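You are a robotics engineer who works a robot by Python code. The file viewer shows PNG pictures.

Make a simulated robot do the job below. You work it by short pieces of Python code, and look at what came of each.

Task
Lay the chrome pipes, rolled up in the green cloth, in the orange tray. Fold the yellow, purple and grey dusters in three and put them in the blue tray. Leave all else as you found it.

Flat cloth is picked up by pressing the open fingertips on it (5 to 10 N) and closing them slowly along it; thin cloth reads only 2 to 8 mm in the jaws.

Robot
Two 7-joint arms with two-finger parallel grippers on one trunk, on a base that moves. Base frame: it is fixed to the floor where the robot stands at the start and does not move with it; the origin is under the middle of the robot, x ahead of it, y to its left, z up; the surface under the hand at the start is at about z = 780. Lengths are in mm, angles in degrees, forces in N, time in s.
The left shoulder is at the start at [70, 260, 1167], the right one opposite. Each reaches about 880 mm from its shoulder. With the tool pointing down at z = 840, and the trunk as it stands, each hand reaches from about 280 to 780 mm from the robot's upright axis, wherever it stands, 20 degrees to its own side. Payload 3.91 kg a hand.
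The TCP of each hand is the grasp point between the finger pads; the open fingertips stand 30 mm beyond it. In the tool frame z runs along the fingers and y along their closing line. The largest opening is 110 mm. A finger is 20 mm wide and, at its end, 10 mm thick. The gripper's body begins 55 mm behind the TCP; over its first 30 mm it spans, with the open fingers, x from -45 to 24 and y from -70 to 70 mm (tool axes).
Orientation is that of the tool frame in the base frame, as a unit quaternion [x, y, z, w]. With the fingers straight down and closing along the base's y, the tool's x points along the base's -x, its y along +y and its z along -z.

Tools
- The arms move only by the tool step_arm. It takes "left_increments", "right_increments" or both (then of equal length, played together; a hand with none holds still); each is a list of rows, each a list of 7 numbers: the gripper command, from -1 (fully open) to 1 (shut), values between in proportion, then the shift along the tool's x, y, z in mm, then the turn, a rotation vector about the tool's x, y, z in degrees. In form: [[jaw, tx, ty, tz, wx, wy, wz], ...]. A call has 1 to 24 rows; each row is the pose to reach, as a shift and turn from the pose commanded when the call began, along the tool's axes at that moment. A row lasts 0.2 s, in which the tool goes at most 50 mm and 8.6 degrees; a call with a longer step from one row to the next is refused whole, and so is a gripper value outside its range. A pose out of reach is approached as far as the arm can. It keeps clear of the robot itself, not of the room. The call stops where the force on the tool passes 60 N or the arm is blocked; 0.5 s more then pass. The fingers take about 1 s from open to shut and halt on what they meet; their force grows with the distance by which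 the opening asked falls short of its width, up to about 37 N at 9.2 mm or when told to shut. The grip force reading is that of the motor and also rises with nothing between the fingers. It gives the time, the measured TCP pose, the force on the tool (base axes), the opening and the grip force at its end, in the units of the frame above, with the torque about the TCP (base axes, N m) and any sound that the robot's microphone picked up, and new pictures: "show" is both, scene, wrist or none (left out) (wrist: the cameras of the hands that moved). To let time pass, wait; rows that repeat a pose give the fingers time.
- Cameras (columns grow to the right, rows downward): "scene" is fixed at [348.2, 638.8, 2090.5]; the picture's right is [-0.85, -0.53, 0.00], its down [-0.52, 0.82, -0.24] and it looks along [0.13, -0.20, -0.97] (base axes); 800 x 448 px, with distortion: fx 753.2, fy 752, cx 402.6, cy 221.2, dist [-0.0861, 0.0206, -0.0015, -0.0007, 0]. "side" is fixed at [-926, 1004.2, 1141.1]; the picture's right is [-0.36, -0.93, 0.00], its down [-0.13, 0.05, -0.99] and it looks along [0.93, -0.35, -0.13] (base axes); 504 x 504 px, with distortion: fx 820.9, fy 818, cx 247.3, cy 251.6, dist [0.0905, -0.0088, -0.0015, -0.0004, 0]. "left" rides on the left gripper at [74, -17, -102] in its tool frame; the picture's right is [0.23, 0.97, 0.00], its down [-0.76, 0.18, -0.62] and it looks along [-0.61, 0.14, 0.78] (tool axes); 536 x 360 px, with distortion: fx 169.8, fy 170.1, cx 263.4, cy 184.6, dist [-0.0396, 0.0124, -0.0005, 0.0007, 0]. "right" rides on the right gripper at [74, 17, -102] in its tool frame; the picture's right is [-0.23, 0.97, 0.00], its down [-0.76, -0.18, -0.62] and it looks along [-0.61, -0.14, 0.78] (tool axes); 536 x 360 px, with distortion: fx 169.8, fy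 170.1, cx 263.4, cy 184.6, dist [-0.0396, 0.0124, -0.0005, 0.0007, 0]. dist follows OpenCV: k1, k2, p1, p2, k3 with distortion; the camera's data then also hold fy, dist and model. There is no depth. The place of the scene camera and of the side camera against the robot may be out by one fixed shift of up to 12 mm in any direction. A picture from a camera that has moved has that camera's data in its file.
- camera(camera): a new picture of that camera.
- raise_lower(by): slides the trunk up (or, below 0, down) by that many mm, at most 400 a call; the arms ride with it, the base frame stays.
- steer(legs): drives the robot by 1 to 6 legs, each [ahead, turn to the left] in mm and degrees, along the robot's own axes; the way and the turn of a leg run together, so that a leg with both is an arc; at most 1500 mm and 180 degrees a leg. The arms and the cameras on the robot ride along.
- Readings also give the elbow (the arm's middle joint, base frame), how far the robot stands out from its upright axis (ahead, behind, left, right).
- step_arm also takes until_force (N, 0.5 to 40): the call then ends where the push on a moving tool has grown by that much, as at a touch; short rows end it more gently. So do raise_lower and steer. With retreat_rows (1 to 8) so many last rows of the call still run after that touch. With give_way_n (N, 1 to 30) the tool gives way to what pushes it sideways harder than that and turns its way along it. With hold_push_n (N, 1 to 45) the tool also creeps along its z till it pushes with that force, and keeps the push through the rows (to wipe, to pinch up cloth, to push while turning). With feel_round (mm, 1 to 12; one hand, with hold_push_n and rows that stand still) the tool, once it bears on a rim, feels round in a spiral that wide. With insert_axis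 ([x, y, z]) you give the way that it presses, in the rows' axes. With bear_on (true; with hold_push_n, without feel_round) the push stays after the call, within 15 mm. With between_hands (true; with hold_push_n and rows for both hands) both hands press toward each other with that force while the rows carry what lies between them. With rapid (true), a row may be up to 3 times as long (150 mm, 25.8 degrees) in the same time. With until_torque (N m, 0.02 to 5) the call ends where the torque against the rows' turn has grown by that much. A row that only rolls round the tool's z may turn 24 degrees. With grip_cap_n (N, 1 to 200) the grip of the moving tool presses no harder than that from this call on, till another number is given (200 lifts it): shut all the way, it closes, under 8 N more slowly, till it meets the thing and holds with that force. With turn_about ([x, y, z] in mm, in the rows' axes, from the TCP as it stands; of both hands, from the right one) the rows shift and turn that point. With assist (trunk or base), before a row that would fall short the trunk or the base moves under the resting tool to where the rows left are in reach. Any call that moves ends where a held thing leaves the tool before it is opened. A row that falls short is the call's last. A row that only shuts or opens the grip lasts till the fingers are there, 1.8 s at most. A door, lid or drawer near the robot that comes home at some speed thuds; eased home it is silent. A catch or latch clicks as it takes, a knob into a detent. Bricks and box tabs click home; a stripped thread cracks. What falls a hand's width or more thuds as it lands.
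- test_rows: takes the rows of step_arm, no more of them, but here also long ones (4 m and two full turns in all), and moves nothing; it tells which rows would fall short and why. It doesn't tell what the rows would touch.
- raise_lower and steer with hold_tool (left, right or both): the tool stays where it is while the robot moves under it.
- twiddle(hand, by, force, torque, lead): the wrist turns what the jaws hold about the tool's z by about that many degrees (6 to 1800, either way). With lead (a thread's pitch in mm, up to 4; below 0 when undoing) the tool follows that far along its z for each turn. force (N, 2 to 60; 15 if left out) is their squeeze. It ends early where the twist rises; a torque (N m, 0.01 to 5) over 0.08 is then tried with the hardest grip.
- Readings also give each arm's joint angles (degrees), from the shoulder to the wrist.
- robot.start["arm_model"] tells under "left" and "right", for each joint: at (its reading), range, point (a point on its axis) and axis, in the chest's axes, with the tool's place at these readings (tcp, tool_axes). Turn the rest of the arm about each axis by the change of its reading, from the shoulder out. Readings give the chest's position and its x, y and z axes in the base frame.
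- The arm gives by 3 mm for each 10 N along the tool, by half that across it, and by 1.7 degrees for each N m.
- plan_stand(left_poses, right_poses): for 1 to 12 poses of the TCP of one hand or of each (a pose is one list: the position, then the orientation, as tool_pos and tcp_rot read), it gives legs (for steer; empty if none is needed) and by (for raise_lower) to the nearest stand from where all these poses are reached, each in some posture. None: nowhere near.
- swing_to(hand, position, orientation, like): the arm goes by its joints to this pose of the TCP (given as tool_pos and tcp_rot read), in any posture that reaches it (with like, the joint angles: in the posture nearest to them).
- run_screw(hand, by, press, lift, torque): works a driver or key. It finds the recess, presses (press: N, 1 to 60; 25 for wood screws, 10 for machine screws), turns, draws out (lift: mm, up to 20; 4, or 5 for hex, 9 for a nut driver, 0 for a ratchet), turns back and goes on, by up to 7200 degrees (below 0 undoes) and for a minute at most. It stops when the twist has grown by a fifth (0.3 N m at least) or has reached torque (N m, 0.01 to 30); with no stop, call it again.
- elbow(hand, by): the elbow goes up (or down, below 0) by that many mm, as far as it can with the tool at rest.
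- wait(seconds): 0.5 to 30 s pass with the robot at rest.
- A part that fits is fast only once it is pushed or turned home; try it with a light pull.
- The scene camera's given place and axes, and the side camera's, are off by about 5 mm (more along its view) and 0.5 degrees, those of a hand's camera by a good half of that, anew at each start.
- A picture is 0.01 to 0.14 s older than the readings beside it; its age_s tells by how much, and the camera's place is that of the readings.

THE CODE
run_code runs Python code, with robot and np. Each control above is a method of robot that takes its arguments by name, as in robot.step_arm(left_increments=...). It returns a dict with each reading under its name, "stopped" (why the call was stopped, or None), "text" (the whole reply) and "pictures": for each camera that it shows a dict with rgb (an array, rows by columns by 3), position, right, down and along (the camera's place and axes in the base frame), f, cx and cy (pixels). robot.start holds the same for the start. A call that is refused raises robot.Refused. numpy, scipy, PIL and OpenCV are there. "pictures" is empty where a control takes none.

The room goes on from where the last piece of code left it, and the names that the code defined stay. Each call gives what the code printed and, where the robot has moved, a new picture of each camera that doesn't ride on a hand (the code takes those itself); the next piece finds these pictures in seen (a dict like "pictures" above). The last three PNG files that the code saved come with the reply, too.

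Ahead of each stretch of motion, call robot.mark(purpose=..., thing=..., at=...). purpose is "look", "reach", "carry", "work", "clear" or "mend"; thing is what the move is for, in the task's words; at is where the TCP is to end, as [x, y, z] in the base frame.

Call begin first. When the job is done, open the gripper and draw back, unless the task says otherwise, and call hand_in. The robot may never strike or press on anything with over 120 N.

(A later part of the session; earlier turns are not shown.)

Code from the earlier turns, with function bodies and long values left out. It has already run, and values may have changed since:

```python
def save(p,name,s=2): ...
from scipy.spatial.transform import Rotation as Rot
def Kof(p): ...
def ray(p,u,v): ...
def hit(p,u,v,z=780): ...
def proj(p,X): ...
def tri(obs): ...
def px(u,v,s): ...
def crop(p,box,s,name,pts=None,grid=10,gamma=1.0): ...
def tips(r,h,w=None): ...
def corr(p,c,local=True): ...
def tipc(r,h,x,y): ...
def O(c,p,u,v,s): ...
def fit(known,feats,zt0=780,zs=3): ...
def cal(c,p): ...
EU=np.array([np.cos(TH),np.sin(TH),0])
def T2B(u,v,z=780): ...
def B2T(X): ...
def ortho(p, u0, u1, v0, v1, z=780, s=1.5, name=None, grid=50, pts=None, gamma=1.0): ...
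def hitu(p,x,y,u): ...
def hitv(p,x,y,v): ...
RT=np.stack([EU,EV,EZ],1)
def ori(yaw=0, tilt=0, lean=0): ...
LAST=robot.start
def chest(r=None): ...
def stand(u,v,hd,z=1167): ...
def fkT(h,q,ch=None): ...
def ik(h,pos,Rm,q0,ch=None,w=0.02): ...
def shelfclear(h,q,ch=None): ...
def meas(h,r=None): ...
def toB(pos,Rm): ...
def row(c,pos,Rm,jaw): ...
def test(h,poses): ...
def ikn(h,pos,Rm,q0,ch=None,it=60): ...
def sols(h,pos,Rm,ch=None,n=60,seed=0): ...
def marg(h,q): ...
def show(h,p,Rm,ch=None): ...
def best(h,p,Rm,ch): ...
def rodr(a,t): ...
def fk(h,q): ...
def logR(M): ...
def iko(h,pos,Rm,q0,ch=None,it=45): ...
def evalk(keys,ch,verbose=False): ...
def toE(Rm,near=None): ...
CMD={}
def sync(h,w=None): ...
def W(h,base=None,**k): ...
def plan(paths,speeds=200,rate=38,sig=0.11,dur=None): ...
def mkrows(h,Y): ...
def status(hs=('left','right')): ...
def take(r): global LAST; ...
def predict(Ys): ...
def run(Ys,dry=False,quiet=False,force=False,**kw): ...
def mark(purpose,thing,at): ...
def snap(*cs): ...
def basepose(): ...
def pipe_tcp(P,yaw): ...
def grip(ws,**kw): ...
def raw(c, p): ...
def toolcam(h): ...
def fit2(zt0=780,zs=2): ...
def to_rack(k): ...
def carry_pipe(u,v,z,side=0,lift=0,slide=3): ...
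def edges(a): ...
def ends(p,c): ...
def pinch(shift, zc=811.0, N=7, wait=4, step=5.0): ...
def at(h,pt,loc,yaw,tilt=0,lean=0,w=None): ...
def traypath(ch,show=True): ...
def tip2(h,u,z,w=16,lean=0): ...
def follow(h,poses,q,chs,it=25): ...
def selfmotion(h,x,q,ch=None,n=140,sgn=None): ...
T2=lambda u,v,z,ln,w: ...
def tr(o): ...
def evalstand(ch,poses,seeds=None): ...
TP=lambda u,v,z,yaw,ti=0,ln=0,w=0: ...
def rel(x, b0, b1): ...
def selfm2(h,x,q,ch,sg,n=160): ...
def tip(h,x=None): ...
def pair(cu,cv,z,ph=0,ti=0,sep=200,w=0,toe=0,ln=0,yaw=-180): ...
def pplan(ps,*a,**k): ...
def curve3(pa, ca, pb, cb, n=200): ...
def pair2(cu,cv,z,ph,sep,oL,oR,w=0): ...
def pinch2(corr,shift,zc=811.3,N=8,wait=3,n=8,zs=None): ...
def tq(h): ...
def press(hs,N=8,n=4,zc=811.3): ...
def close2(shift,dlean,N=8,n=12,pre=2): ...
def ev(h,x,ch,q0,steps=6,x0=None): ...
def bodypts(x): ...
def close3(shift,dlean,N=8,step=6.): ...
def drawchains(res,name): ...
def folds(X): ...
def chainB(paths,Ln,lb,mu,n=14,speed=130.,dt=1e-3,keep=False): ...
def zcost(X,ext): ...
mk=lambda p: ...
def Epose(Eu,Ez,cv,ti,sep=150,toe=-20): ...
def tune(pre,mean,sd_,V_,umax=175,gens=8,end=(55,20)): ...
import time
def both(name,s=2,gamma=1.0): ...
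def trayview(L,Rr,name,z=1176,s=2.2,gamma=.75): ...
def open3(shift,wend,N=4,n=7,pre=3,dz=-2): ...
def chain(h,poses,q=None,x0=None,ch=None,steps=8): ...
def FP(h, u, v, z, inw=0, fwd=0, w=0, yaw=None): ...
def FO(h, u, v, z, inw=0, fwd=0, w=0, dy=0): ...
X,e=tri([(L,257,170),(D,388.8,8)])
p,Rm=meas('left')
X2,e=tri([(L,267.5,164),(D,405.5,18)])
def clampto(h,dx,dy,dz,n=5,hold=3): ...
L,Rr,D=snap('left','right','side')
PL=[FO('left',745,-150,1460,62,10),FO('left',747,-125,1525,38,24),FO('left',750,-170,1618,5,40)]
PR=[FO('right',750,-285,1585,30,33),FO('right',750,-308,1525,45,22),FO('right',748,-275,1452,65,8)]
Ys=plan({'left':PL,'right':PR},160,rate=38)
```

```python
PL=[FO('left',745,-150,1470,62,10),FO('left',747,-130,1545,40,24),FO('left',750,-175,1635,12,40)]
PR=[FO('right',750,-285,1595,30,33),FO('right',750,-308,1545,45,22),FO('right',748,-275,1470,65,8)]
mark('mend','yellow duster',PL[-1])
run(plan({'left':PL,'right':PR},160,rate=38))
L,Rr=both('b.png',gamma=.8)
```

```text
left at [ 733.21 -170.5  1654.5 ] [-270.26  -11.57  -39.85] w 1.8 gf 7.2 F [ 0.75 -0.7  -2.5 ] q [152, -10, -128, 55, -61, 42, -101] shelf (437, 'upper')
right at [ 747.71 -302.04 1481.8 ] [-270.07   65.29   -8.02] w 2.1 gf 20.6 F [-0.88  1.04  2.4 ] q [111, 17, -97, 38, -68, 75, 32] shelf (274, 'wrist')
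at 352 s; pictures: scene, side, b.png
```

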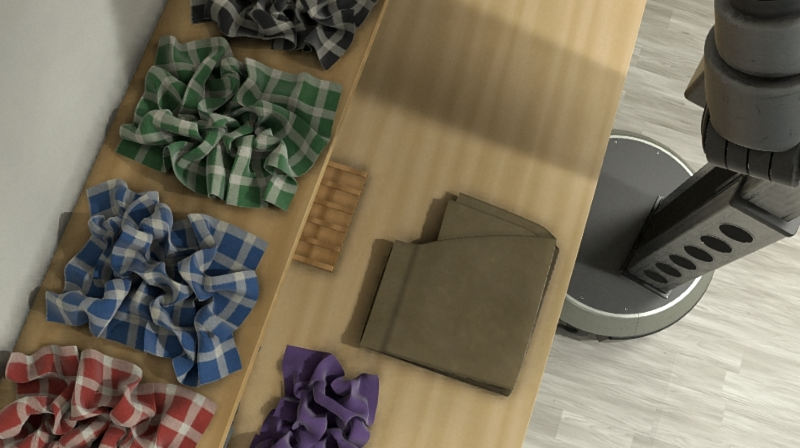

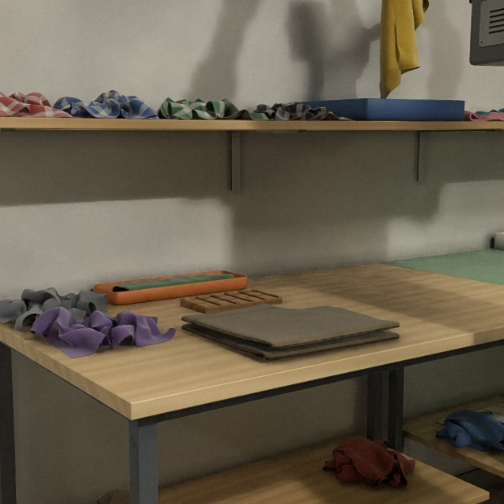

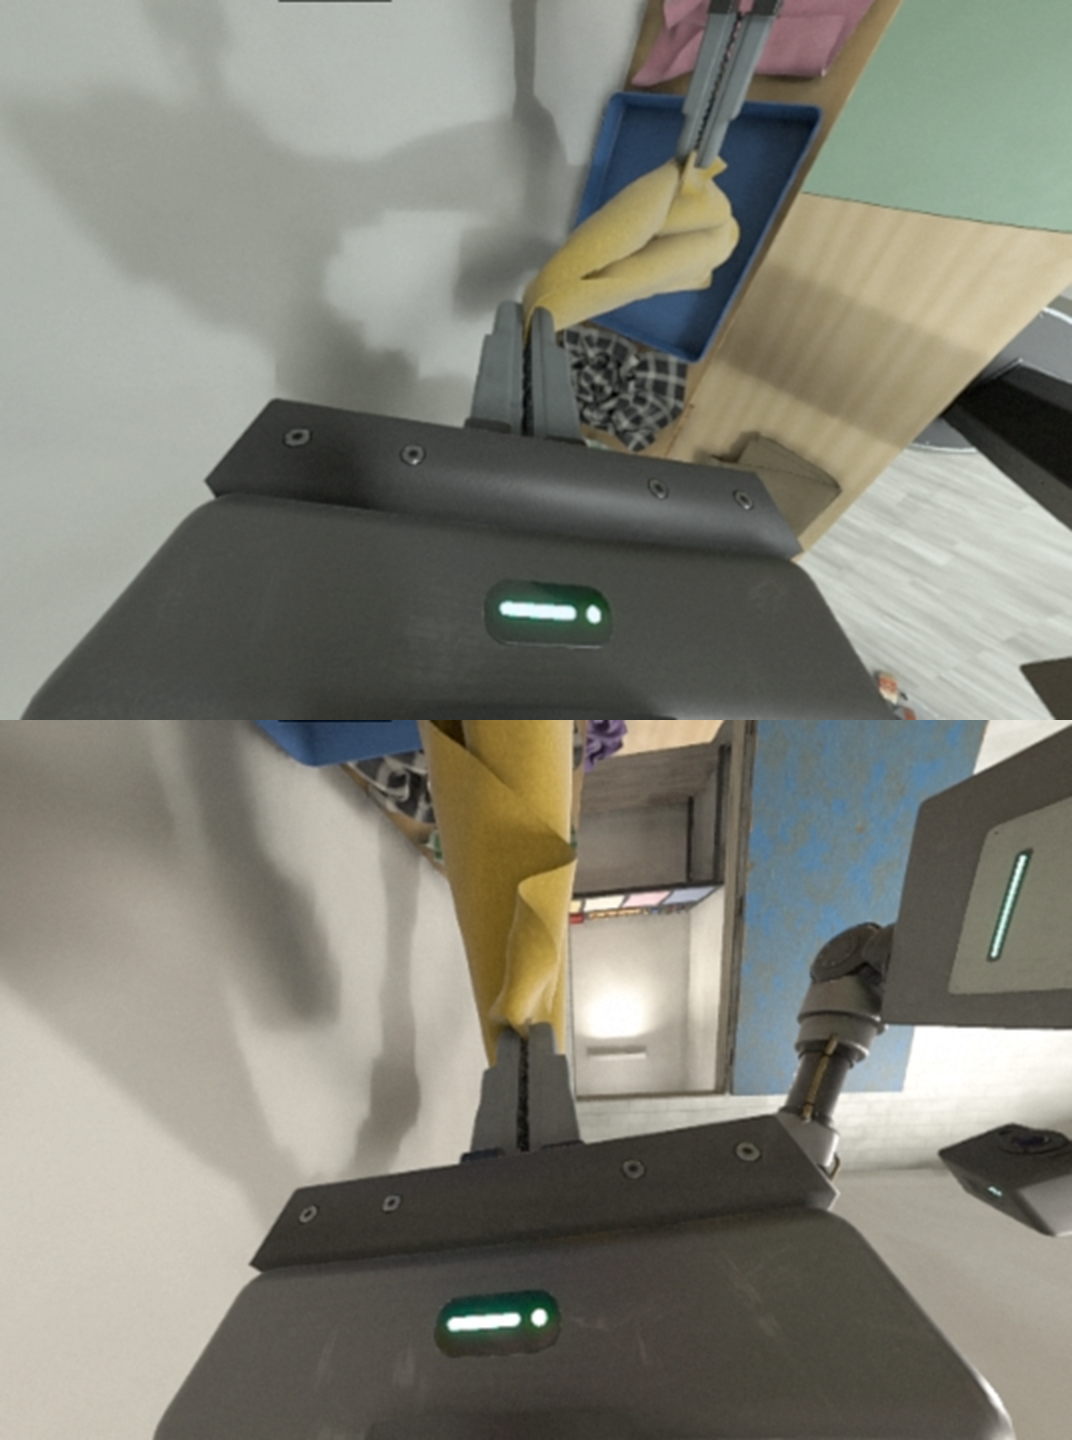

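```python
PR=[FO('right',748,-273,1462,66,7,20),FO('right',748,-290,1450,70,5,44),FO('right',745,-360,1420,78,0,44)]
mark('mend','yellow duster',PR[-1])
run(plan({'right':PR},[30,60,150],rate=38,dur=[.5,.4,0]))
time.sleep(3)
L,Rr=both('b.png',gamma=.8)
D,=snap('side');crop(D,(350,0,480,115),7,'c.png',grid=10,gamma=.8)
```

```text
right at [ 744.67 -388.76 1425.3 ] [-270.18   78.1     0.16] w 43.7 gf 0.1 F [-0.68  0.17  0.  ] q [103, 21, -108, 31, -50, 98, 42] shelf (196, 'wrist')
at 358 s; pictures: scene, side, b.png, c.png
```

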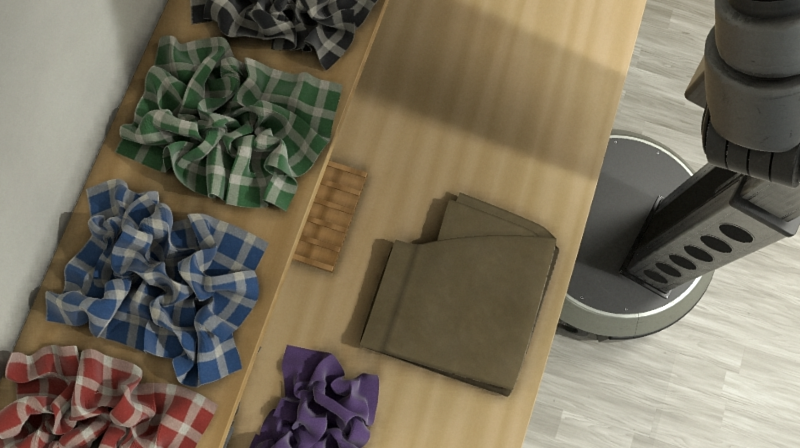

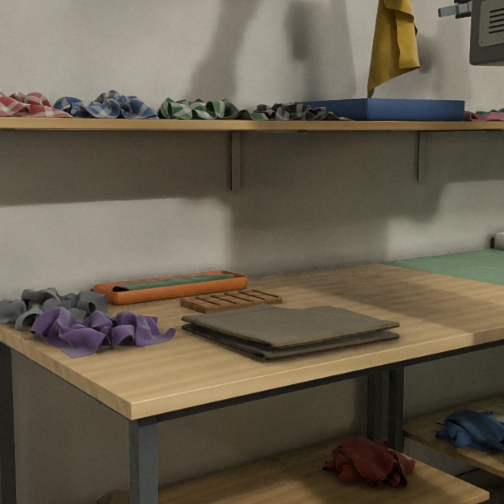

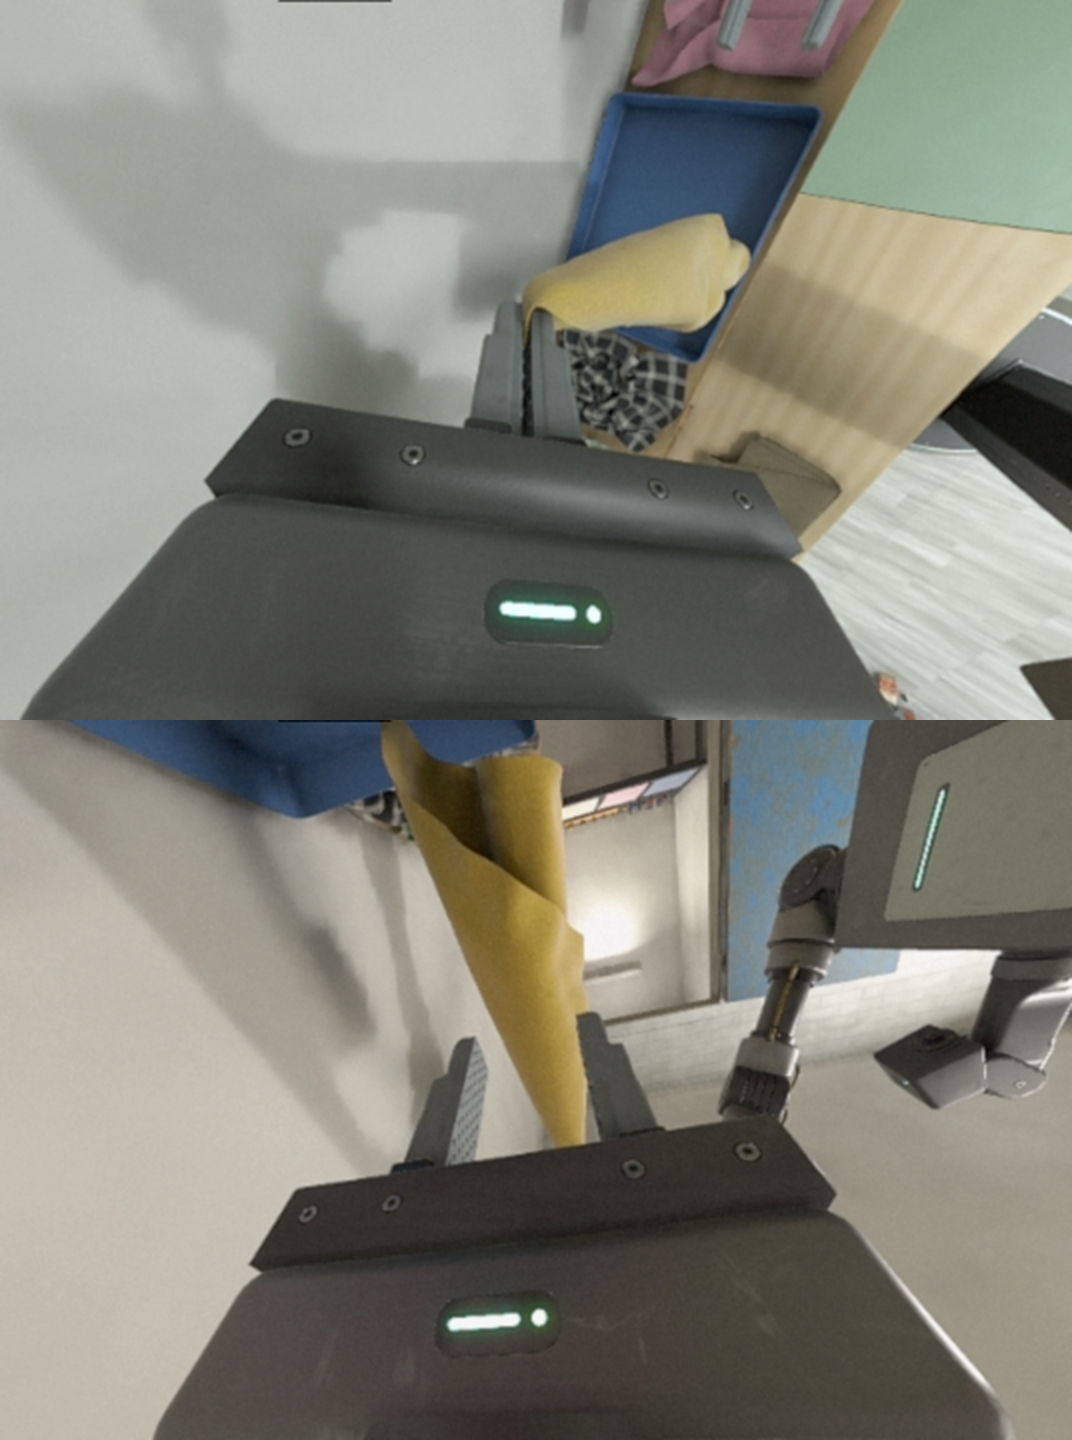

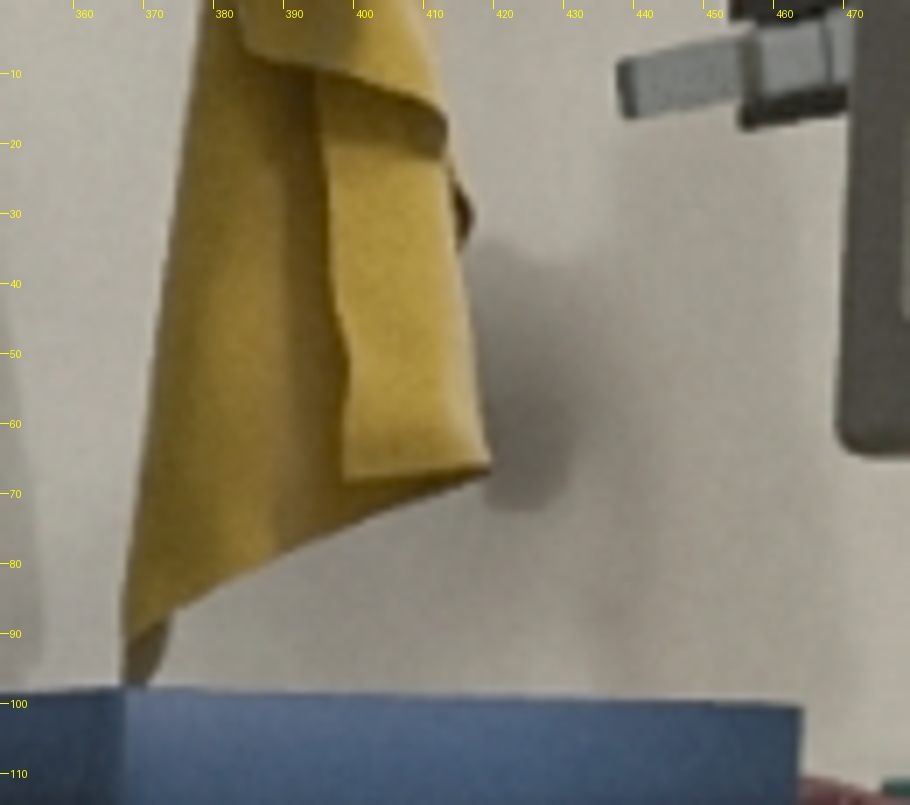

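```python
time.sleep(2)
L,Rr,D=snap('left','right','side')
crop(L,(250,80,400,190),8,'a.png',grid=10,gamma=1.1);crop(Rr,(170,0,320,220),5,'b.png',grid=10,gamma=.8);crop(D,(350,0,450,105),9,'c.png',grid=10,gamma=.8)
```

```text
at 358 s; pictures: a.png, b.png, c.png
```

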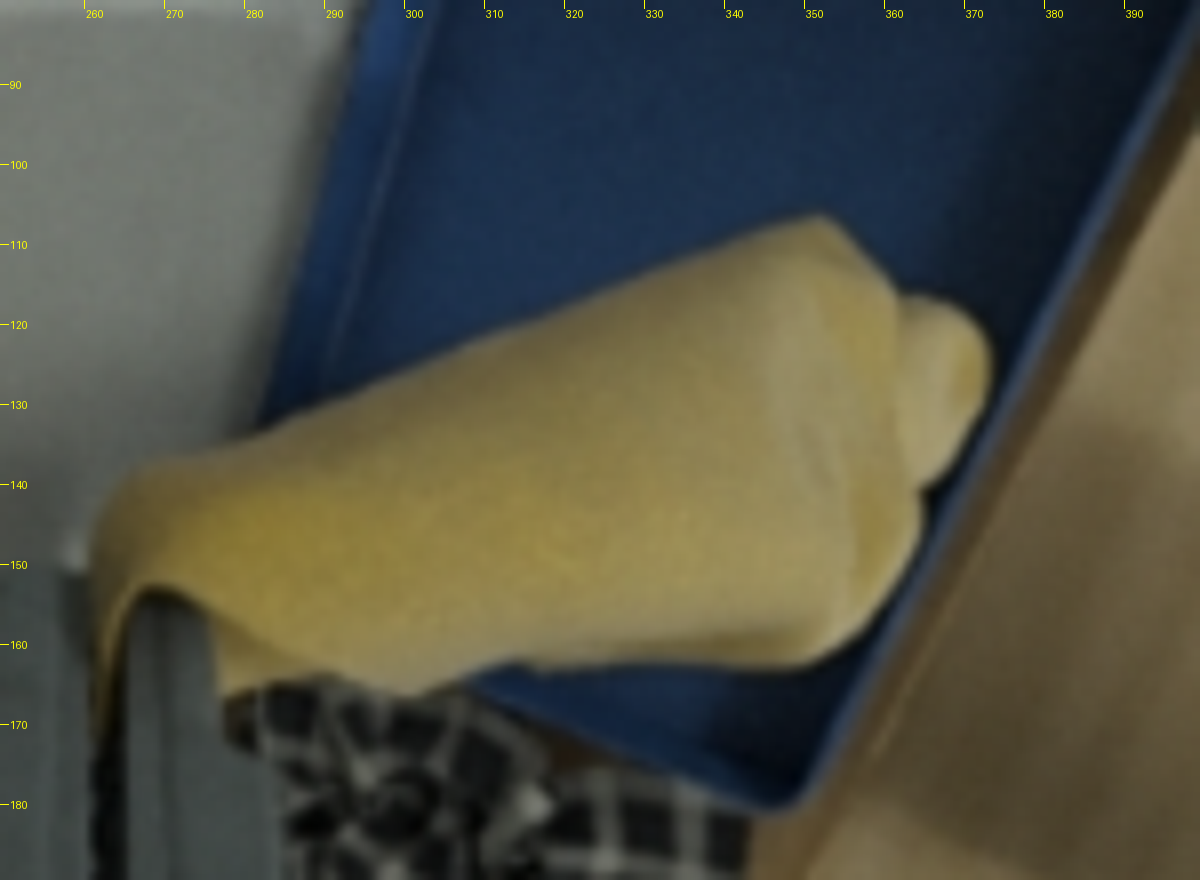

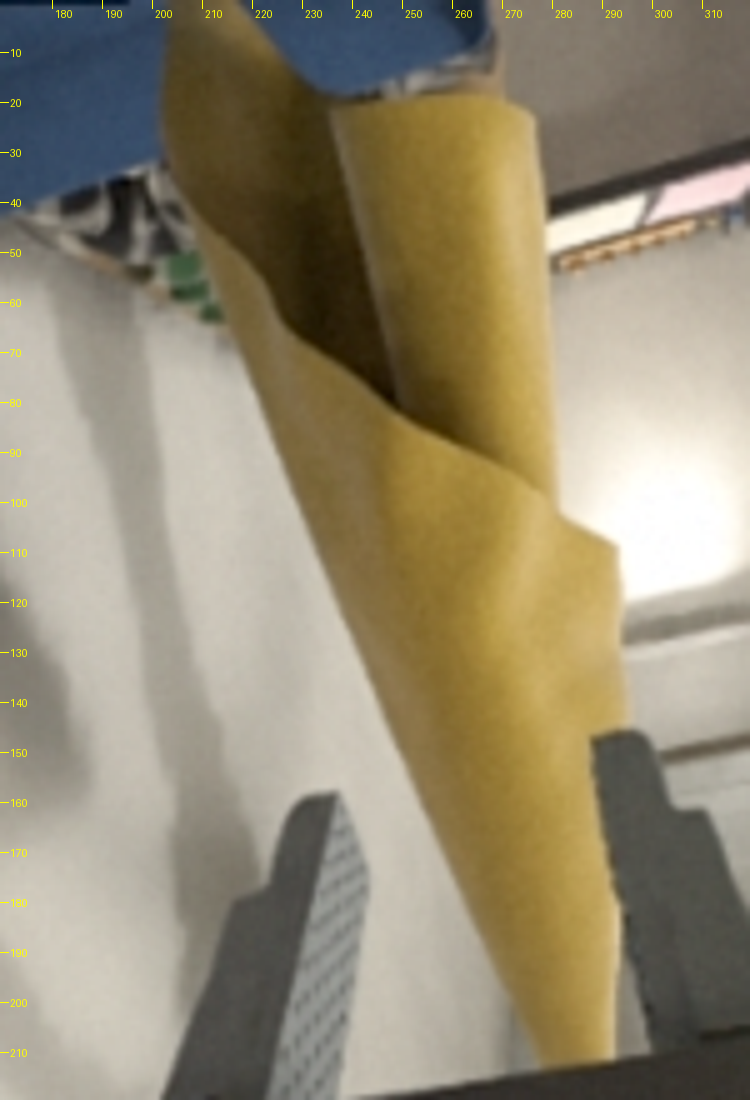

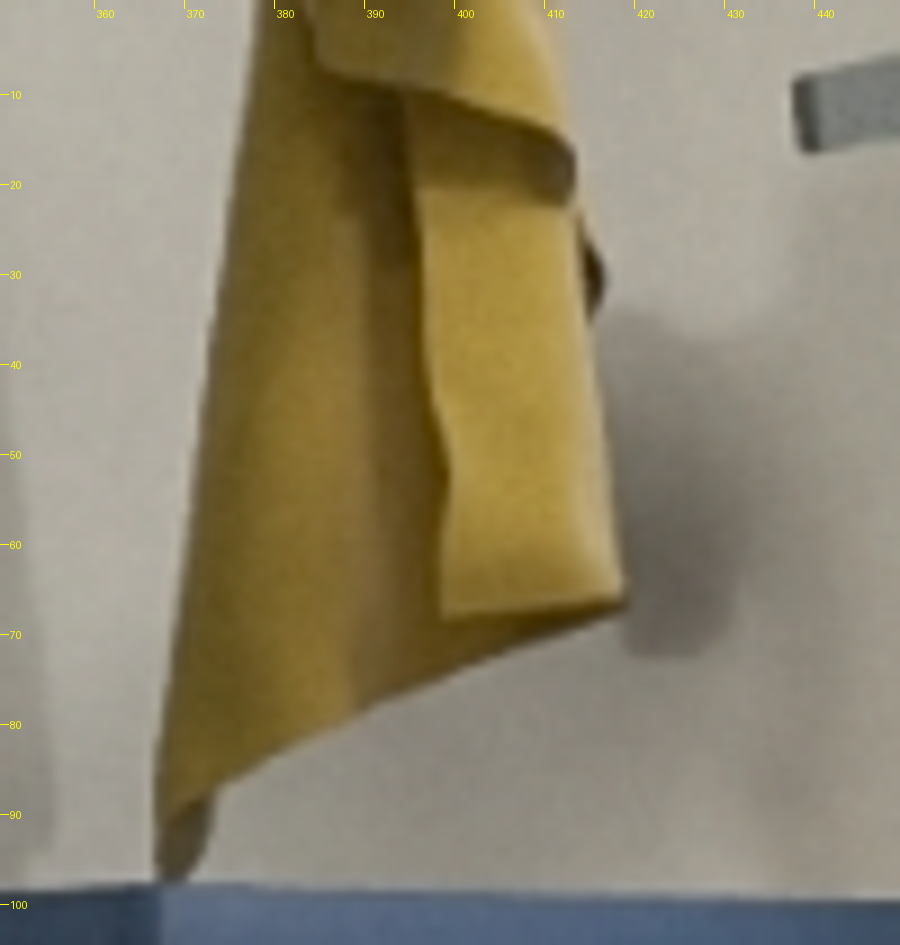

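```python
def epi(p1,x,y,p2,zs):
    out=[]
    o,d=ray(p1,x,y)
    for s in zs:
        X=o+d*(s-o@EU)/(d@EU);out.append((B2T(X).round().tolist(),proj(p2,X)[0].round(1).tolist()))
    return out
for xy in [(384.5,7),(390,8.7),(400,10),(413,17),(398.6,68),(419,66.5)]:
    print(xy)
    for a in epi(D,*xy,L,[680,700,720,740,760]): print('   ',a,proj(Rr,RT@np.array(a[0]))[0].round())
```

```text
(384.5, 7)
    ([680.0, -91.0, 1397.0], [348.6, 198.2]) [297. 106.]
    ([700.0, -111.0, 1401.0], [342.5, 186.1]) [289. 111.]
    ([720.0, -130.0, 1405.0], [336.4, 173.7]) [280. 116.]
    ([740.0, -150.0, 1409.0], [330.1, 161.2]) [271. 121.]
    ([760.0, -169.0, 1413.0], [323.6, 148.5]) [261. 127.]
(390, 8.7)
    ([680.0, -108.0, 1395.0], [352.4, 191.0]) [298. 106.]
    ([700.0, -127.0, 1399.0], [346.3, 178.5]) [289. 110.]
    ([720.0, -147.0, 1403.0], [340.2, 165.8]) [280. 115.]
    ([740.0, -167.0, 1407.0], [333.8, 152.8]) [271. 121.]
    ([760.0, -186.0, 1411.0], [327.4, 139.7]) [260. 127.]
(400, 10)
    ([680.0, -138.0, 1394.0], [359.4, 177.6]) [299. 106.]
    ([700.0, -158.0, 1398.0], [353.3, 164.2]) [291. 111.]
    ([720.0, -178.0, 1402.0], [347.0, 150.7]) [281. 116.]
    ([740.0, -198.0, 1406.0], [340.5, 136.9]) [270. 123.]
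    ([760.0, -218.0, 1410.0], [333.9, 122.9]) [259. 130.]
(413, 17)
    ([680.0, -178.0, 1383.0], [370.3, 157.1]) [302. 100.]
    ([700.0, -199.0, 1386.0], [364.2, 142.9]) [292. 105.]
    ([720.0, -219.0, 1390.0], [358.0, 128.5]) [281. 111.]
    ([740.0, -240.0, 1394.0], [351.6, 113.9]) [268. 118.]
    ([760.0, -261.0, 1398.0], [345.0, 99.1]) [255. 126.]
(398.6, 68)
    ([680.0, -139.0, 1272.0], [366.8, 166.9]) [289.  28.]
    ([700.0, -159.0, 1274.0], [362.2, 156.4]) [278.  29.]
    ([720.0, -179.0, 1276.0], [357.5, 145.9]) [265.  30.]
    ([740.0, -200.0, 1279.0], [352.8, 135.3]) [252.  32.]
    ([760.0, -220.0, 1281.0], [348.0, 124.7]) [236.  33.]
(419, 66.5)
    ([680.0, -202.0, 1278.0], [379.7, 142.1]) [294.  16.]
    ([700.0, -223.0, 1280.0], [374.9, 130.3]) [280.  16.]
    ([720.0, -245.0, 1282.0], [370.0, 118.4]) [264.  16.]
    ([740.0, -266.0, 1284.0], [365.1, 106.5]) [246.  15.]
    ([760.0, -287.0, 1287.0], [360.1, 94.5]) [224.  17.]
at 358 s; pictures: none, as the robot has not moved
```

```python
def fromZX(p,z,x,w=0,near=-270):
    z=np.array(z,float);z/=np.linalg.norm(z);x=np.array(x,float);x-=z*(x@z);x/=np.linalg.norm(x);R=np.c_[x,np.cross(z,x),z]
    return np.r_[np.array(p,float)-30*z,toE(R,near),w]
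def HP(p,az,dn,roll=0,w=0,camdown=True,near=-270):
    # fingers point to azimuth az, dn degrees below level; camera under (or on top of) the hand; roll about the fingers
    a,d=np.radians(az),np.radians(dn);z=np.array([np.cos(a)*np.cos(d),np.sin(a)*np.cos(d),-np.sin(d)]);x=np.array([0,0,-1. if camdown else 1.]);x-=z*(x@z)
    x=Rot.from_rotvec(z*np.radians(roll)).apply(x);return fromZX(p,z,x,w,near)
qL=np.array(LAST['left_joint angles']);print(qL)
for p in [(750,-175,1635),(700,-100,1650),(620,-60,1600)]:
  for az in (0,20,40,60):
    for dn in (25,40):
      row_=[]
      for roll in (0,-25):
        x=HP(p,az,dn,roll);m,me,q,pp=ev('left',x,chest(),qL,steps=8);row_.append((x[3:6].round().tolist(),m,me,q.round().astype(int).tolist()))
      print(p,az,dn,row_)
```

```text
[ 152.    -9.5 -128.2   55.1  -61.3   41.6 -101.3]
(750, -175, 1635) 0 25 [([-360.0, 65.0, 0.0], -24, 1, [161, -17, -135, 77, -57, 17, -171]), ([-349.0, 63.0, -23.0], -5, 10, [155, -13, -124, 73, -69, 10, -153])]
(750, -175, 1635) 0 40 [([-360.0, 50.0, 0.0], -23, -2, [160, -21, -147, 63, -46, 44, -174]), ([-343.0, 47.0, -19.0], -10, 5, [155, -18, -136, 57, -63, 37, -161])]
(750, -175, 1635) 20 25 [([-340.0, 65.0, 0.0], -41, -13, [155, -36, -156, 52, -66, 41, -171]), ([-329.0, 63.0, -23.0], -26, -11, [150, -34, -148, 44, -78, 34, -156])]
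(750, -175, 1635) 20 40 [([-340.0, 50.0, 0.0], -38, -28, [154, -37, -175, 46, -38, 69, -157]), ([-323.0, 47.0, -19.0], -30, -27, [152, -37, -174, 43, -46, 69, -138])]
(750, -175, 1635) 40 25 [([-320.0, 65.0, 0.0], -99, -68, [130, -35, -215, 7, 43, 104, -73]), ([-309.0, 63.0, -23.0], -68, -68, [141, -48, -215, 37, -5, 84, -92])]
(750, -175, 1635) 40 40 [([-320.0, 50.0, 0.0], -99, -99, [135, -37, -208, 16, 0, 101, -114]), ([-303.0, 47.0, -19.0], -99, -99, [134, -37, -208, 15, 0, 102, -89])]
(750, -175, 1635) 60 25 [([-300.0, 65.0, 0.0], -99, -99, [124, -43, -235, 15, 0, 111, -105]), ([-289.0, 63.0, -23.0], -99, -99, [124, -43, -235, 16, -1, 111, -81])]
(750, -175, 1635) 60 40 [([-300.0, 50.0, 0.0], -99, -99, [133, -42, -217, 26, -1, 108, -103]), ([-283.0, 47.0, -19.0], -99, -99, [130, -40, -218, 19, -1, 112, -77])]
(700, -100, 1650) 0 25 [([-360.0, 65.0, 0.0], -13, 2, [167, -3, -124, 94, -66, 11, -170]), ([-349.0, 63.0, -23.0], 6, 7, [163, -1, -118, 93, -73, 8, -148])]
(700, -100, 1650) 0 40 [([-360.0, 50.0, 0.0], -11, -3, [170, -8, -139, 83, -51, 36, -175]), ([-343.0, 47.0, -19.0], 5, 6, [164, -4, -125, 79, -69, 29, -158])]
(700, -100, 1650) 20 25 [([-340.0, 65.0, 0.0], -26, 3, [166, -20, -135, 77, -75, 26, -167]), ([-329.0, 63.0, -23.0], -7, 4, [164, -19, -132, 76, -79, 23, -144])]
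(700, -100, 1650) 20 40 [([-340.0, 50.0, 0.0], -23, -1, [166, -23, -148, 66, -65, 50, -173]), ([-323.0, 47.0, -19.0], -11, 2, [162, -21, -140, 61, -77, 44, -156])]
(700, -100, 1650) 40 25 [([-320.0, 65.0, 0.0], -45, -32, [162, -46, -179, 62, -52, 64, -155]), ([-309.0, 63.0, -23.0], -35, -28, [157, -43, -175, 54, -72, 61, -146])]
(700, -100, 1650) 40 40 [([-320.0, 50.0, 0.0], -41, -39, [162, -41, -186, 58, -28, 79, -141]), ([-303.0, 47.0, -19.0], -38, -38, [160, -41, -185, 55, -39, 80, -124])]
(700, -100, 1650) 60 25 [([-300.0, 65.0, 0.0], -50, -44, [131, -30, -191, 8, 57, 137, -45]), ([-289.0, 63.0, -23.0], -72, -72, [146, -46, -219, 42, 26, 98, -60])]
(700, -100, 1650) 60 40 [([-300.0, 50.0, 0.0], -44, -43, [134, -27, -190, 9, 41, 128, -61]), ([-283.0, 47.0, -19.0], -51, -44, [137, -28, -191, 13, 41, 125, -36])]
(620, -60, 1600) 0 25 [([-360.0, 65.0, 0.0], 2, 2, [168, 4, -110, 118, -78, 8, -154]), ([-349.0, 63.0, -23.0], 2, 2, [168, 4, -109, 118, -78, 8, -129])]
(620, -60, 1600) 0 40 [([-360.0, 50.0, 0.0], 2, 2, [168, 6, -113, 106, -74, 23, -166]), ([-343.0, 47.0, -19.0], 3, 3, [167, 6, -111, 106, -76, 23, -142])]
(620, -60, 1600) 20 25 [([-340.0, 65.0, 0.0], -2, -1, [171, -12, -120, 104, -81, 22, -149]), ([-329.0, 63.0, -23.0], -1, -1, [171, -12, -120, 104, -81, 22, -124])]
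(620, -60, 1600) 20 40 [([-340.0, 50.0, 0.0], -1, -1, [171, -9, -123, 95, -78, 35, -159]), ([-323.0, 47.0, -19.0], 0, 0, [170, -8, -122, 94, -79, 34, -135])]
(620, -60, 1600) 40 25 [([-320.0, 65.0, 0.0], -19, -5, [171, -28, -135, 86, -86, 39, -154]), ([-309.0, 63.0, -23.0], -5, -5, [170, -28, -135, 86, -86, 39, -129])]
(620, -60, 1600) 40 40 [([-320.0, 50.0, 0.0], -14, -2, [170, -25, -140, 79, -81, 52, -161]), ([-303.0, 47.0, -19.0], -2, -2, [170, -25, -139, 78, -83, 52, -136])]
(620, -60, 1600) 60 25 [([-300.0, 65.0, 0.0], -43, -39, [170, -57, -186, 78, -39, 79, -136]), ([-289.0, 63.0, -23.0], -37, -37, [166, -55, -184, 73, -60, 78, -127])]
(620, -60, 1600) 60 40 [([-300.0, 50.0, 0.0], -35, -35, [171, -47, -182, 74, -34, 85, -131]), ([-283.0, 47.0, -19.0], -34, -34, [169, -47, -181, 73, -44, 85, -114])]
at 358 s; pictures: none, as the robot has not moved
```

```python
res=[]
for p in [(750,-175,1635),(760,-100,1650),(630,-100,1560),(630,0,1520),(630,-100,1480)]:
  for az in (-45,-20,0,20):
    for dn in (10,25):
      for roll in (0,-20,-35):
        x=HP(p,az,dn,roll);m,me,q,pp=ev('left',x,chest(),qL,steps=6)
        q2,e=iko('left',x[:3],ori(*x[3:6]),[110,20,-100,80,-30,0,130]);m2=marg('left',q2) if e<1 else -99
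        res.append((p,az,dn,roll,me,q.round().astype(int).tolist(),m2,q2.round().astype(int).tolist()))
for r in res:
    if r[4]>=10 or r[6]>=10: print(r)
```

```text
((750, -175, 1635), -45, 10, 0, -20, [165, 2, -158, 104, 10, -15, -192], 35, [127, 26, -85, 102, -49, -23, 137])
((750, -175, 1635), -45, 10, -20, -8, [160, 12, -143, 104, -4, -15, -180], 19, [119, 25, -72, 101, -58, -27, 153])
((750, -175, 1635), -45, 25, 0, -17, [166, 1, -157, 94, 7, 9, -189], 30, [137, 21, -93, 89, -54, -1, 139])
((750, -175, 1635), -45, 25, -20, -5, [161, 8, -143, 94, -9, 9, -177], 17, [131, 20, -83, 88, -62, -5, 155])
((750, -175, 1635), -20, 10, -20, 12, [153, 4, -118, 99, -56, -22, -160], -15, [128, 8, -79, 94, -88, -39, 187])
((750, -175, 1635), -20, 10, -35, 21, [149, 6, -112, 99, -61, -24, -147], -27, [122, 7, -68, 92, -96, -45, 199])
((750, -175, 1635), -20, 25, -35, 17, [153, 4, -115, 87, -58, 0, -154], -18, [130, 5, -74, 79, -91, -25, 190])
((750, -175, 1635), 0, 10, -20, 10, [155, -13, -122, 85, -72, -10, -146], -32, [136, -7, -92, 77, -99, -33, 204])
((750, -175, 1635), 0, 10, -35, 10, [154, -13, -122, 85, -73, -10, -132], -47, [136, -7, -92, 77, -99, -34, 219])
((750, -175, 1635), 0, 25, -20, 10, [156, -13, -125, 74, -68, 10, -157], -18, [140, -9, -94, 64, -93, -15, 190])
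((750, -175, 1635), 0, 25, -35, 10, [155, -13, -122, 73, -70, 9, -144], -30, [135, -9, -82, 60, -101, -26, 202])
((760, -100, 1650), -45, 10, 0, -29, [168, 12, -162, 107, 14, -11, -201], 36, [129, 37, -85, 105, -48, -17, 133])
((760, -100, 1650), -45, 10, -20, -15, [163, 21, -147, 107, -1, -10, -187], 21, [122, 36, -75, 104, -55, -19, 151])
((760, -100, 1650), -45, 10, -35, -5, [157, 28, -134, 107, -13, -11, -177], 10, [115, 33, -62, 103, -64, -22, 162])
((760, -100, 1650), -45, 25, 0, -23, [169, 8, -162, 96, 10, 13, -195], 30, [139, 30, -94, 92, -54, 4, 135])
((760, -100, 1650), -45, 25, -20, -11, [165, 16, -148, 96, -6, 13, -183], 20, [135, 30, -87, 92, -60, 1, 152])
((760, -100, 1650), -20, 10, -35, 19, [151, 18, -112, 105, -60, -24, -153], -25, [125, 19, -70, 101, -92, -39, 197])
((760, -100, 1650), -20, 25, 0, -9, [169, 3, -145, 97, -28, 8, -181], 11, [147, 16, -102, 92, -69, -6, 161])
((760, -100, 1650), -20, 25, -35, 13, [155, 14, -116, 94, -57, 0, -159], -17, [133, 16, -77, 87, -88, -18, 189])
((760, -100, 1650), 0, 10, -20, 13, [157, -2, -123, 96, -71, -14, -148], -33, [140, 4, -95, 90, -97, -30, 205])
((760, -100, 1650), 0, 10, -35, 12, [157, -2, -122, 96, -72, -14, -133], -48, [140, 4, -95, 90, -97, -30, 220])
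((760, -100, 1650), 0, 25, -20, 11, [159, -2, -125, 84, -67, 7, -159], -19, [144, 3, -96, 77, -92, -12, 191])
((760, -100, 1650), 0, 25, -35, 13, [157, -1, -122, 83, -69, 5, -145], -33, [139, 3, -87, 75, -99, -19, 205])
((630, -100, 1560), -45, 25, -35, 12, [146, 33, -97, 128, -55, -10, -160], -27, [135, 32, -79, 128, -70, -11, 199])
((630, -100, 1560), -20, 25, 0, 10, [159, 12, -106, 126, -69, -7, -162], -26, [151, 14, -94, 125, -81, -9, 198])
((630, -100, 1560), -20, 25, -20, 11, [159, 12, -105, 126, -70, -7, -142], -45, [149, 14, -91, 125, -84, -9, 217])
((630, -100, 1560), -20, 25, -35, 11, [159, 12, -105, 126, -70, -7, -127], -60, [149, 14, -91, 125, -85, -9, 232])
at 358 s; pictures: none, as the robot has not moved
```

```python
def slerp_path(h,x1,n=6,x0=None):
    x0=CMD[h] if x0 is None else x0;R0_,R1=ori(*x0[3:6]),ori(*x1[3:6]);w=logR(R0_.T@R1);t0,t1=tip(h,x0),tip(h,x1);out=[];near=x0[3]
    for s in np.linspace(0,1,n+1)[1:]:
        R=R0_@Rot.from_rotvec(w*s).as_matrix();e=toE(R,near);near=e[0]
        out.append(np.r_[t0+(t1-t0)*s-30*R[:,2],e,x0[6]+(x1[6]-x0[6])*s])
    return out
T=HP((755,-170,1645),-8,16,-28,0)
P=slerp_path('left',T);print(np.round(P));chain('left',P[1::2]);print(ori(*T[3:6]).round(2))
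Ys=plan({'left':P},150,rate=36);run(Ys,dry=True)
```

```text
[[ 730. -170. 1658. -285.    2.  -46.    0.]
 [ 729. -170. 1657. -302.   19.  -48.    0.]
 [ 728. -170. 1657. -321.   36.  -47.    0.]
 [ 727. -169. 1656. -337.   51.  -43.    0.]
 [ 726. -168. 1654. -350.   63.  -36.    0.]
 [ 726. -166. 1653. -360.   72.  -27.    0.]]
   left [ 752. -173. 1638.] [-302.   19.  -48.] m 12 13 q [153, -10, -123, 62, -67, 26, -121] elb [ 409.   59. 1746.] shelf (436, 'body')
   left [ 753. -172. 1642.] [-337.   51.  -43.] m 13 15 q [154, -8, -119, 74, -68, 9, -135] elb [ 407.   72. 1752.] shelf (427, 'body')
   left [ 755. -170. 1645.] [-360.   72.  -27.] m 15 16 q [154, -4, -118, 86, -67, -8, -149] elb [ 412.   93. 1756.] shelf (423, 'body')
[[-0.31 -0.01  0.95]
 [-0.43  0.89 -0.13]
 [-0.85 -0.45 -0.28]]
 predict left 15 rows; shelf (422, 'body') (423, 'body') margin 13 end q [ 154.   -4. -118.   86.  -66.   -8. -149.]
  every row is in reach
at 358 s; pictures: scene, side
```

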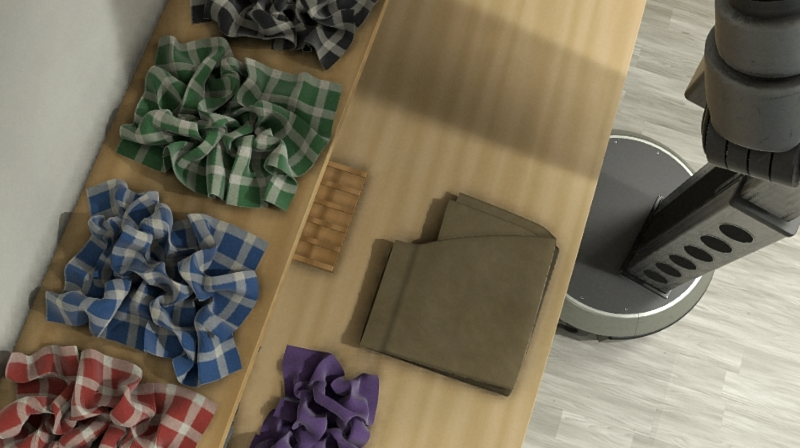

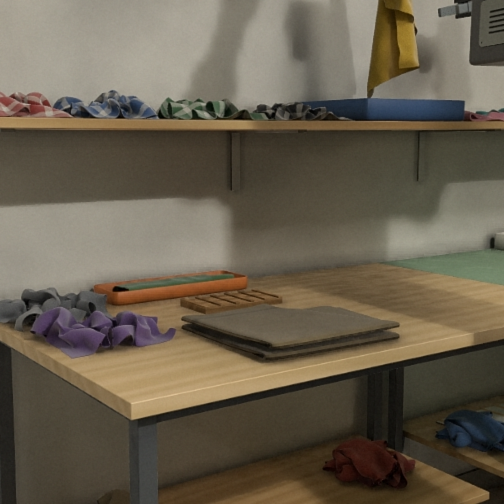

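```python
TR=HP((630,-285,1415),45,14,0,44)
PRr=slerp_path('right',TR);chain('right',PRr[1::2])
mark('mend','yellow duster',TR)
run(plan({'left':P,'right':PRr},150,rate=38))
time.sleep(3)
L,Rr=both('b.png',gamma=.8)
D,=snap('side');crop(D,(350,0,480,115),7,'c.png',grid=10,gamma=.8)
```

```text
right [ 707. -335. 1418.] [-285.   77.    0.] m 32 59 q [96, 47, -87, 82, -25, 52, 78] elb [ 359. -631. 1456.] shelf (198, 'wrist')
   right [ 668. -310. 1417.] [-300.   77.    0.] m 37 37 q [90, 56, -77, 107, -25, 22, 89] elb [ 308. -662. 1433.] shelf (212, 'body')
   right [ 630. -285. 1415.] [-315.   76.    0.] m 16 16 q [90, 59, -74, 128, -28, -8, 102] elb [ 289. -671. 1434.] shelf (231, 'body')
left at [ 727.99 -167.87 1651.3 ] [-359.67   71.92  -26.47] w 1.8 gf 6.4 F [ 0.12  0.07 -0.4 ] q [155, -6, -121, 86, -64, -6, -148] shelf (421, 'body')
right at [ 610.22 -304.77 1421.3 ] [-315.43   76.19    0.1 ] w 43.7 gf 0.0 F [-0.95  1.16  0.5 ] q [62, 44, -26, 128, -62, -10, 100] shelf (230, 'body')
at 363 s; pictures: scene, side, b.png, c.png
```

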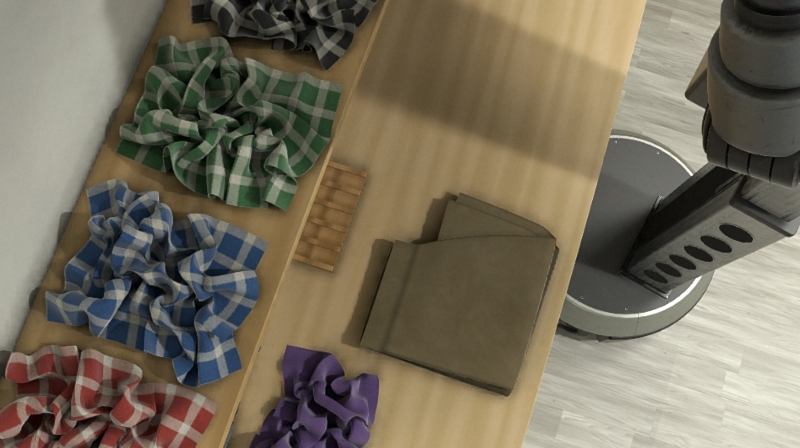

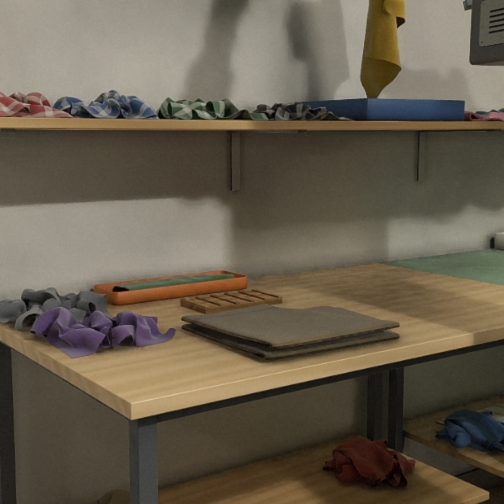

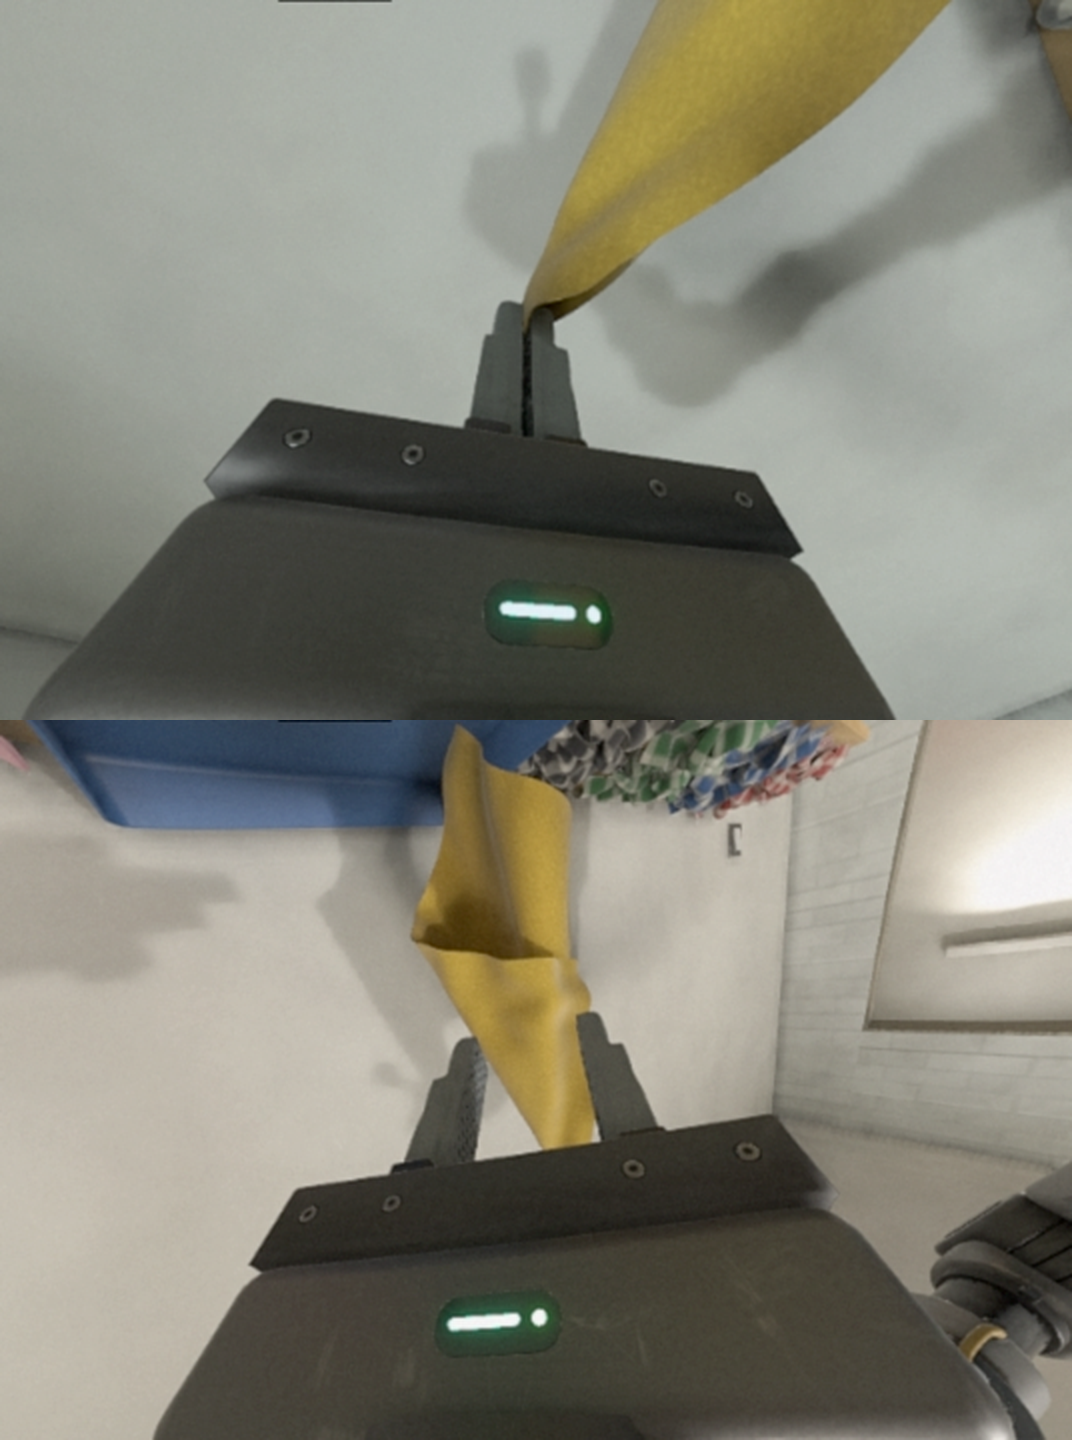

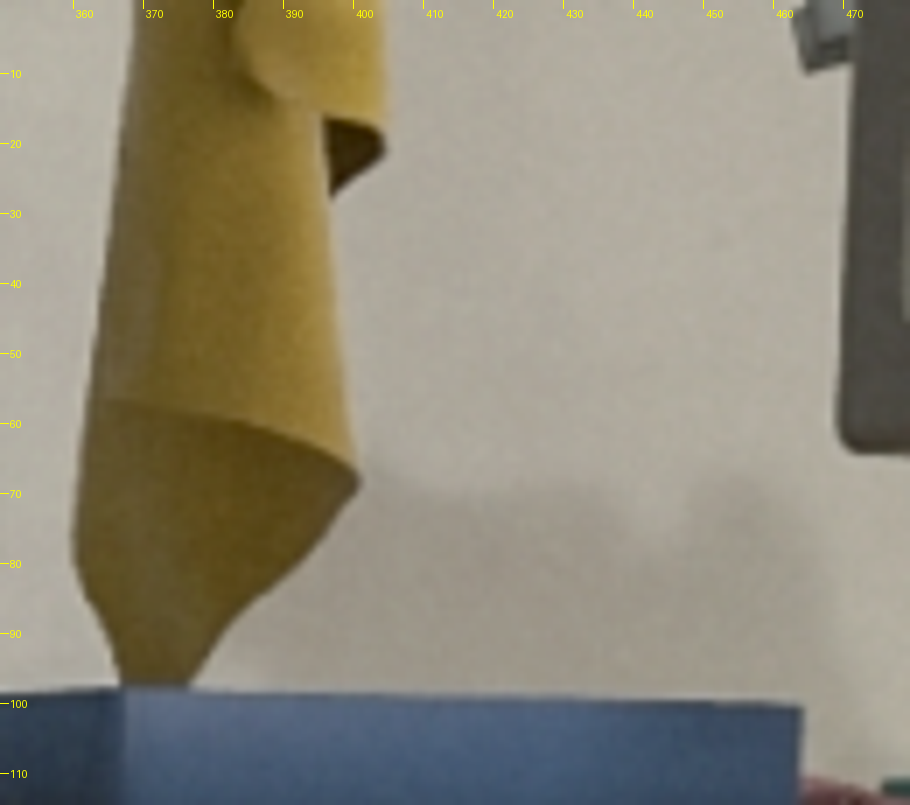

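```python
time.sleep(2)
L,Rr,D=snap('left','right','side')
crop(Rr,(190,60,320,220),7,'b.png',grid=10,gamma=.9);crop(D,(355,0,415,45),18,'c.png',grid=10,gamma=.9)
for xy in [(383.5,6),(389,13),(397,16.5),(404.5,20)]:
    print(xy)
    for a in epi(D,*xy,Rr,[680,700,720,740,760]): print('   ',a)
print(LAST['right_elbow'],B2T(np.array(LAST['right_elbow'])))
```

```text
(383.5, 6)
    ([680.0, -88.0, 1399.0], [326.9, 110.8])
    ([700.0, -108.0, 1403.0], [310.9, 117.0])
    ([720.0, -127.0, 1407.0], [295.4, 122.9])
    ([740.0, -146.0, 1411.0], [280.4, 128.7])
    ([760.0, -166.0, 1415.0], [266.0, 134.2])
(389, 13)
    ([680.0, -105.0, 1386.0], [320.9, 104.3])
    ([700.0, -125.0, 1390.0], [304.0, 110.8])
    ([720.0, -144.0, 1393.0], [287.8, 117.1])
    ([740.0, -164.0, 1397.0], [272.1, 123.2])
    ([760.0, -184.0, 1401.0], [257.0, 129.1])
(397, 16.5)
    ([680.0, -129.0, 1380.0], [312.0, 103.1])
    ([700.0, -149.0, 1384.0], [294.2, 110.0])
    ([720.0, -169.0, 1388.0], [277.0, 116.6])
    ([740.0, -189.0, 1391.0], [260.5, 123.1])
    ([760.0, -209.0, 1395.0], [244.7, 129.4])
(404.5, 20)
    ([680.0, -152.0, 1375.0], [302.6, 101.4])
    ([700.0, -173.0, 1378.0], [283.7, 108.8])
    ([720.0, -193.0, 1382.0], [265.6, 115.9])
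    ([740.0, -213.0, 1385.0], [248.2, 122.8])
    ([760.0, -234.0, 1389.0], [231.5, 129.4])
[481.0, -525.0, 1317.0] [ 340.66 -625.25 1317.  ]
at 363 s; pictures: b.png, c.png
```

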